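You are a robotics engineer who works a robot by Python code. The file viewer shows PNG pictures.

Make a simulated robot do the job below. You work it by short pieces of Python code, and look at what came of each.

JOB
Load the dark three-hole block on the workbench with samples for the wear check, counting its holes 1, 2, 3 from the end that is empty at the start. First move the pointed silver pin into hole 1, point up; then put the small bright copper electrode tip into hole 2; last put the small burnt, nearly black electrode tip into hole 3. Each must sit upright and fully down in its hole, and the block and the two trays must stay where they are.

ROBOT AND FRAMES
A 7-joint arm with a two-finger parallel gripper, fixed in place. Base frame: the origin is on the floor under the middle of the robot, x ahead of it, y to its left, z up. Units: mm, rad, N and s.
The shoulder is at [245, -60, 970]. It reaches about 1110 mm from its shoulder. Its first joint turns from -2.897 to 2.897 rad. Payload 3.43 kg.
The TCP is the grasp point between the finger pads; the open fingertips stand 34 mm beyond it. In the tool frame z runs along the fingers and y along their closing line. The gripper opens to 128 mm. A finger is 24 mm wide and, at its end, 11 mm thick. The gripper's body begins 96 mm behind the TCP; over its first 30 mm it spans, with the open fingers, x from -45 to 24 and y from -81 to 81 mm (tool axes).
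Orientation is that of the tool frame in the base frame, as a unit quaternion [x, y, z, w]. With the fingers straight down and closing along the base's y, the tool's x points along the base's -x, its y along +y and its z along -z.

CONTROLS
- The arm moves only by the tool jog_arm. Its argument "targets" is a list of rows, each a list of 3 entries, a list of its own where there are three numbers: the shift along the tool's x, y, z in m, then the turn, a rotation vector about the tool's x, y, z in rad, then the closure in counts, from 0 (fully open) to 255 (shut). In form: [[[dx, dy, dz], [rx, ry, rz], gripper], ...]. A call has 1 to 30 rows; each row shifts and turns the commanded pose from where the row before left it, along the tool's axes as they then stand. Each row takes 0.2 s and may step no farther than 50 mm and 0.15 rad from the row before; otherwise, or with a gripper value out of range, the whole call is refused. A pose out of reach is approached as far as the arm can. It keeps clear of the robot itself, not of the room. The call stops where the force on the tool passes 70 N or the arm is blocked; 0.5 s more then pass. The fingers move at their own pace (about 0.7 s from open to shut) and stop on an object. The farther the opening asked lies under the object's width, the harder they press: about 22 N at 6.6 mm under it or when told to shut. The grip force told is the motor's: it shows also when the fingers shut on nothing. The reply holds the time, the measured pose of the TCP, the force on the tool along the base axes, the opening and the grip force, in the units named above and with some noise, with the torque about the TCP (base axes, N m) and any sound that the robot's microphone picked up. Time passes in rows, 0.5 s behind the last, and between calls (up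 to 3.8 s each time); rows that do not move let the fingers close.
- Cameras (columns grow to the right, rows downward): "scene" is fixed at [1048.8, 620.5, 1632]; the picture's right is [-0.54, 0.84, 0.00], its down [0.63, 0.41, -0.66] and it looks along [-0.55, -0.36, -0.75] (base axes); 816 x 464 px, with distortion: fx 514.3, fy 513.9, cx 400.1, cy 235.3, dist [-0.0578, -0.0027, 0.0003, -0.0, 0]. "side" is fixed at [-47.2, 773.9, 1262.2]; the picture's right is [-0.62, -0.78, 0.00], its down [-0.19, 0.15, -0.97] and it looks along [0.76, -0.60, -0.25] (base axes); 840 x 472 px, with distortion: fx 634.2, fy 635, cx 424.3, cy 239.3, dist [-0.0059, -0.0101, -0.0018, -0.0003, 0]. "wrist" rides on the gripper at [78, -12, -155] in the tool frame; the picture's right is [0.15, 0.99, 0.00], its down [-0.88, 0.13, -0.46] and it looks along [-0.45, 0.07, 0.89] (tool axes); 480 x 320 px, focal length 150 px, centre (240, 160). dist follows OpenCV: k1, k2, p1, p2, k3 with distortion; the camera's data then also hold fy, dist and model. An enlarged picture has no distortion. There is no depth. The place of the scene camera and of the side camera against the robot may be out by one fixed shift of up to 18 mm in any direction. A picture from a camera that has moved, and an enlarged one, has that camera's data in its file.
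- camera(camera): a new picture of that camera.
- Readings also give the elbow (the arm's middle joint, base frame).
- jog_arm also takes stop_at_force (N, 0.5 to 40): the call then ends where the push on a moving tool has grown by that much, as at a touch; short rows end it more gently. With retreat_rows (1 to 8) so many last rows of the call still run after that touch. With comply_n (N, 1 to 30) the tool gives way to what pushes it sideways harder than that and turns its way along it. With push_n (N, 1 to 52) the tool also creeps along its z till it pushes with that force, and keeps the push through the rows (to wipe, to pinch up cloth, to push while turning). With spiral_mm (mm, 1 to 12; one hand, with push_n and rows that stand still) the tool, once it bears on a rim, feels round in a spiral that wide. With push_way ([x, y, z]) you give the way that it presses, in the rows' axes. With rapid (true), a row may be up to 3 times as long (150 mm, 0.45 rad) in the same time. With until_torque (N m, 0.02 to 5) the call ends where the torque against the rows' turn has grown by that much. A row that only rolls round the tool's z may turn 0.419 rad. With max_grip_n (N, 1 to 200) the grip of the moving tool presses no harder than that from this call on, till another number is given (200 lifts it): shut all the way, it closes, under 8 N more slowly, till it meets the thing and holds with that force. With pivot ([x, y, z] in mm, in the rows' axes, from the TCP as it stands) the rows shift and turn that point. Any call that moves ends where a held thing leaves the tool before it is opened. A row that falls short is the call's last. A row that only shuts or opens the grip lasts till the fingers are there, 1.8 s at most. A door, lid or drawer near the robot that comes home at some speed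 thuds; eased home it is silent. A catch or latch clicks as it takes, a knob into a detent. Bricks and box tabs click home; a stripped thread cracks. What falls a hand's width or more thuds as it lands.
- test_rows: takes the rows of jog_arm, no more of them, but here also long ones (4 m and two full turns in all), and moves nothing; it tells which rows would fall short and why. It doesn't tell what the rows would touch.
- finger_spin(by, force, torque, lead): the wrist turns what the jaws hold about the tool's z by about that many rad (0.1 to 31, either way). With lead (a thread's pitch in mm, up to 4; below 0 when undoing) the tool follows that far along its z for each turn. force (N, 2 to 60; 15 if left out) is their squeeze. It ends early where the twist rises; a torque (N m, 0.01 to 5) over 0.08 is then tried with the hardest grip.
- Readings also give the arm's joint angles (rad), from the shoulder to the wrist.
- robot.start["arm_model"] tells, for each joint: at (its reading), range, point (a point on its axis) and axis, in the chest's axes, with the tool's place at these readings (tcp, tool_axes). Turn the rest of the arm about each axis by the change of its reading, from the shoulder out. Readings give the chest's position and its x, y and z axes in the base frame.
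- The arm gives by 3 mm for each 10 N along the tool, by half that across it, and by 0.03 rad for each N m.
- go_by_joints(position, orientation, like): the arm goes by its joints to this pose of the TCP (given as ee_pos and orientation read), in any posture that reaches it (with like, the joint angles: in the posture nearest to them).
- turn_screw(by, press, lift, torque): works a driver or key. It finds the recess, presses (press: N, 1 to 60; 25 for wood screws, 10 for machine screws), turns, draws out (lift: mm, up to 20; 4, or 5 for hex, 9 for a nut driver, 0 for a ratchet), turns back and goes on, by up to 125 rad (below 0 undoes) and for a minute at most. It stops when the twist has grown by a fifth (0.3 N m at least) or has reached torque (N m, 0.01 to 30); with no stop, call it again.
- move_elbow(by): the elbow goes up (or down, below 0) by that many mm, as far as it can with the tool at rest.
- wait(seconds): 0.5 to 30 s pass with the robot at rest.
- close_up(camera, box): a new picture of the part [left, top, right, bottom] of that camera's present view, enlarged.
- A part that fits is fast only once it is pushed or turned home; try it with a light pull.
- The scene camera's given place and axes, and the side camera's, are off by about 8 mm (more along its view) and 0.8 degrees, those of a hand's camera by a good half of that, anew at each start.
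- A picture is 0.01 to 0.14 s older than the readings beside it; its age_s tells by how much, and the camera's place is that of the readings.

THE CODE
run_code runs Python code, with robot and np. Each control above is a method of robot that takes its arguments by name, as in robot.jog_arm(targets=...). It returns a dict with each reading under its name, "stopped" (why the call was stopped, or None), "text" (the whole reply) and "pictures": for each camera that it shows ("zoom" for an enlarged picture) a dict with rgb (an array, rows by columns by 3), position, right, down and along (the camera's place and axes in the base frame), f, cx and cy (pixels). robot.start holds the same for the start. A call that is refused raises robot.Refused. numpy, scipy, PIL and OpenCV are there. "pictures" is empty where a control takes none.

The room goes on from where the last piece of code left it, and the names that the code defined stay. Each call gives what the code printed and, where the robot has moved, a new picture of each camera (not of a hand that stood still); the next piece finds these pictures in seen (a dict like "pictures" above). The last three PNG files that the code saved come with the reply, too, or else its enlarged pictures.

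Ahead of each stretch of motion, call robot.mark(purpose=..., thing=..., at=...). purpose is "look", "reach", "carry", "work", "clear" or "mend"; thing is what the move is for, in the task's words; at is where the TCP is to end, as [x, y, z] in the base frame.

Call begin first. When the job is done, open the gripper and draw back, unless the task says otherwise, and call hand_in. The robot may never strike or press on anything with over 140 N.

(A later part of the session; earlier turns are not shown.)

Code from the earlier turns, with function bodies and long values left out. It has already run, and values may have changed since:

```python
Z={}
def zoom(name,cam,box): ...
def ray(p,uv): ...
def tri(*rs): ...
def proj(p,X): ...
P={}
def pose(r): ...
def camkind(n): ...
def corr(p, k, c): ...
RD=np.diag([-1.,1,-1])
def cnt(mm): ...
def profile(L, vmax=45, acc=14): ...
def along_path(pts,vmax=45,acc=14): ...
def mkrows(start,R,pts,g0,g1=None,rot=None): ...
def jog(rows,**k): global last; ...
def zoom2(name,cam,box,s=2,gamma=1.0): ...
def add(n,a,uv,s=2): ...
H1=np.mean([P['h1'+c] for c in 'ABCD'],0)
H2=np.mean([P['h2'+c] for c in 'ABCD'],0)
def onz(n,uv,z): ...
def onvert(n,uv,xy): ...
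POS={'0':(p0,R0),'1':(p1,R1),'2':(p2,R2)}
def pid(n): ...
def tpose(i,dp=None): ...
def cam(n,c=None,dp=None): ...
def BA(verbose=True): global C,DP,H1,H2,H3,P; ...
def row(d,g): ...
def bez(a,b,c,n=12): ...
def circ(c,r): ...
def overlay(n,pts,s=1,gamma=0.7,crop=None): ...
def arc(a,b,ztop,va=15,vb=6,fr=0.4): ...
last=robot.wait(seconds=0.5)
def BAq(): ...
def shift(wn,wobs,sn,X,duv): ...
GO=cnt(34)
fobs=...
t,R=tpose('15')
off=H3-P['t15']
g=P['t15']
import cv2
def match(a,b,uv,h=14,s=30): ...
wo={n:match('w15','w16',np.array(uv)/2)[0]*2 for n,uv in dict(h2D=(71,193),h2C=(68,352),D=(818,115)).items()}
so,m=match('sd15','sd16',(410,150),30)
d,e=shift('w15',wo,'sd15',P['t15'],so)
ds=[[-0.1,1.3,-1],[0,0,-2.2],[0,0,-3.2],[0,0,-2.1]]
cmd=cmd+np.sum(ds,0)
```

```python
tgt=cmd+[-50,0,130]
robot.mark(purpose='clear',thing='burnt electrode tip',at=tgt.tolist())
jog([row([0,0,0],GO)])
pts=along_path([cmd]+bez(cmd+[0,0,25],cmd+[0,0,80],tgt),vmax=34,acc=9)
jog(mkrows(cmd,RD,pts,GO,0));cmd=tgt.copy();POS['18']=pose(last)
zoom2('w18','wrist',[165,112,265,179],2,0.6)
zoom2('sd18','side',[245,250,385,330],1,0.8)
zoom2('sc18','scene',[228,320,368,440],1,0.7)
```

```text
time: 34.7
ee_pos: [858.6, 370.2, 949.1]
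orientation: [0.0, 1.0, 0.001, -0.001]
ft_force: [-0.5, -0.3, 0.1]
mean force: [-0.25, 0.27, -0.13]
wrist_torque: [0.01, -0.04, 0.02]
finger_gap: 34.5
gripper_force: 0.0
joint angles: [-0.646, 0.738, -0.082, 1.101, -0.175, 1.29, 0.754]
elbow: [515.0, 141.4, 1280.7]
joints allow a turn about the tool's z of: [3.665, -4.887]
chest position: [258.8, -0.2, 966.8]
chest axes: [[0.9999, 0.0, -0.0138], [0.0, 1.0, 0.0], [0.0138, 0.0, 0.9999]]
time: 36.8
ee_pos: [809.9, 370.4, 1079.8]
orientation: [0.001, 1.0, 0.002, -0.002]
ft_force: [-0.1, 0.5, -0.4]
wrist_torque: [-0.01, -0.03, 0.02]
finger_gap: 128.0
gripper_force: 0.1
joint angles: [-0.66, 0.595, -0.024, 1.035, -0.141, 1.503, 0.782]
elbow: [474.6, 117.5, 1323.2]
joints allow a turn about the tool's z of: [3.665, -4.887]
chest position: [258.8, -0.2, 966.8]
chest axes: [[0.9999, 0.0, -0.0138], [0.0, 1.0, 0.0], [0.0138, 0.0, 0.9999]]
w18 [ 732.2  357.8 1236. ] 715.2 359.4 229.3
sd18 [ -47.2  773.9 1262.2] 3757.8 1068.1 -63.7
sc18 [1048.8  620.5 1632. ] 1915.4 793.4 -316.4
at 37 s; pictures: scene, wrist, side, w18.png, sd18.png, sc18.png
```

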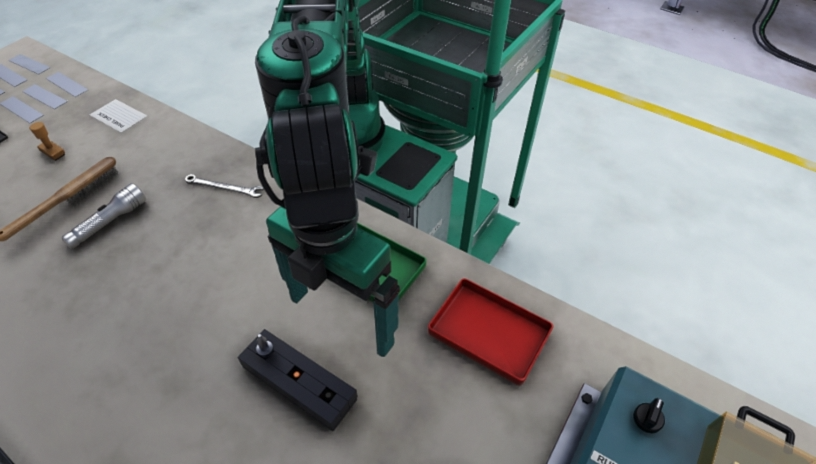

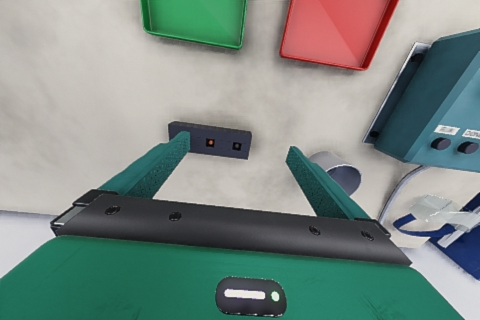

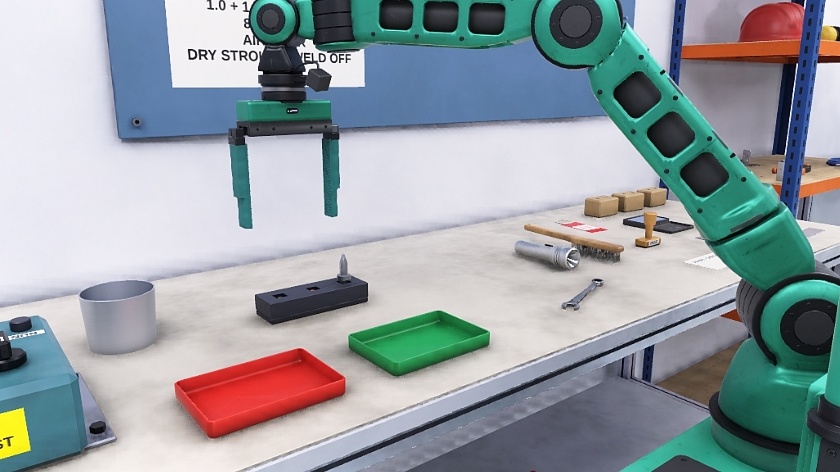

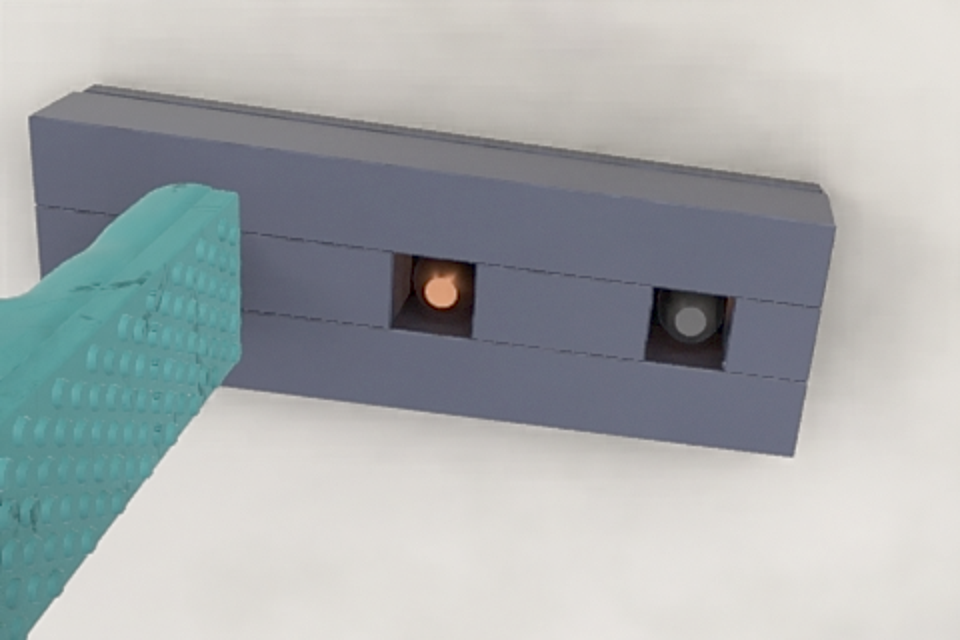

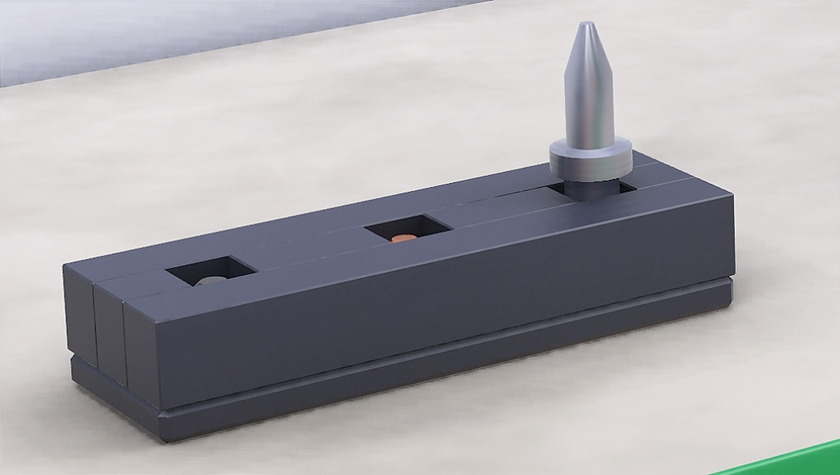

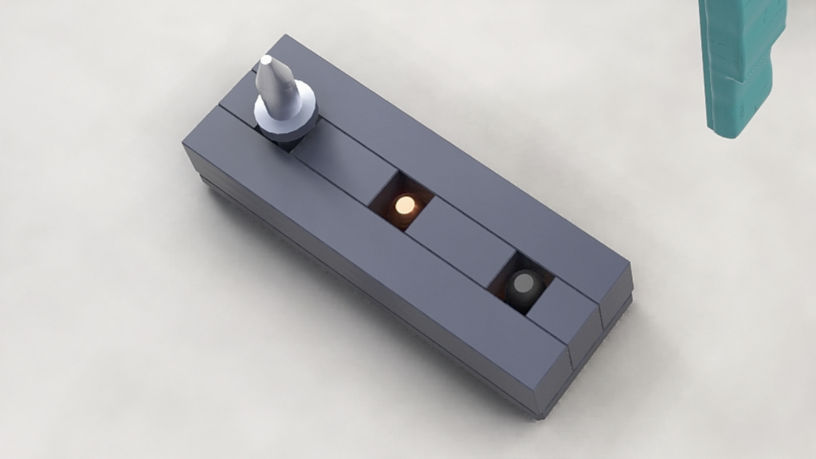

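```python
for nm,a,b,H in [('pin',(586,23),(266,60),H1),('copper',(404,238),(405,205),H2),('burnt',(211,281),(523.5,283),H3)]:
    x,e=tri(ray(cam('sd18'),a),ray(cam('sc18'),b));print(nm,x-H,e)
print('pin at start',P['pin']-H3)
```

```text
pin [-0.72  0.67 50.27] [0.15, 0.15]
copper [ 0.07  1.34 -2.62] [0.14, 0.14]
burnt [-0.87  0.44 -2.46] [0.32, 0.32]
pin at start [ 0.14  0.03 50.34]
at 37 s; pictures: none, as the robot has not moved
```

Request:
hand_in()

```text
Handed in.
```

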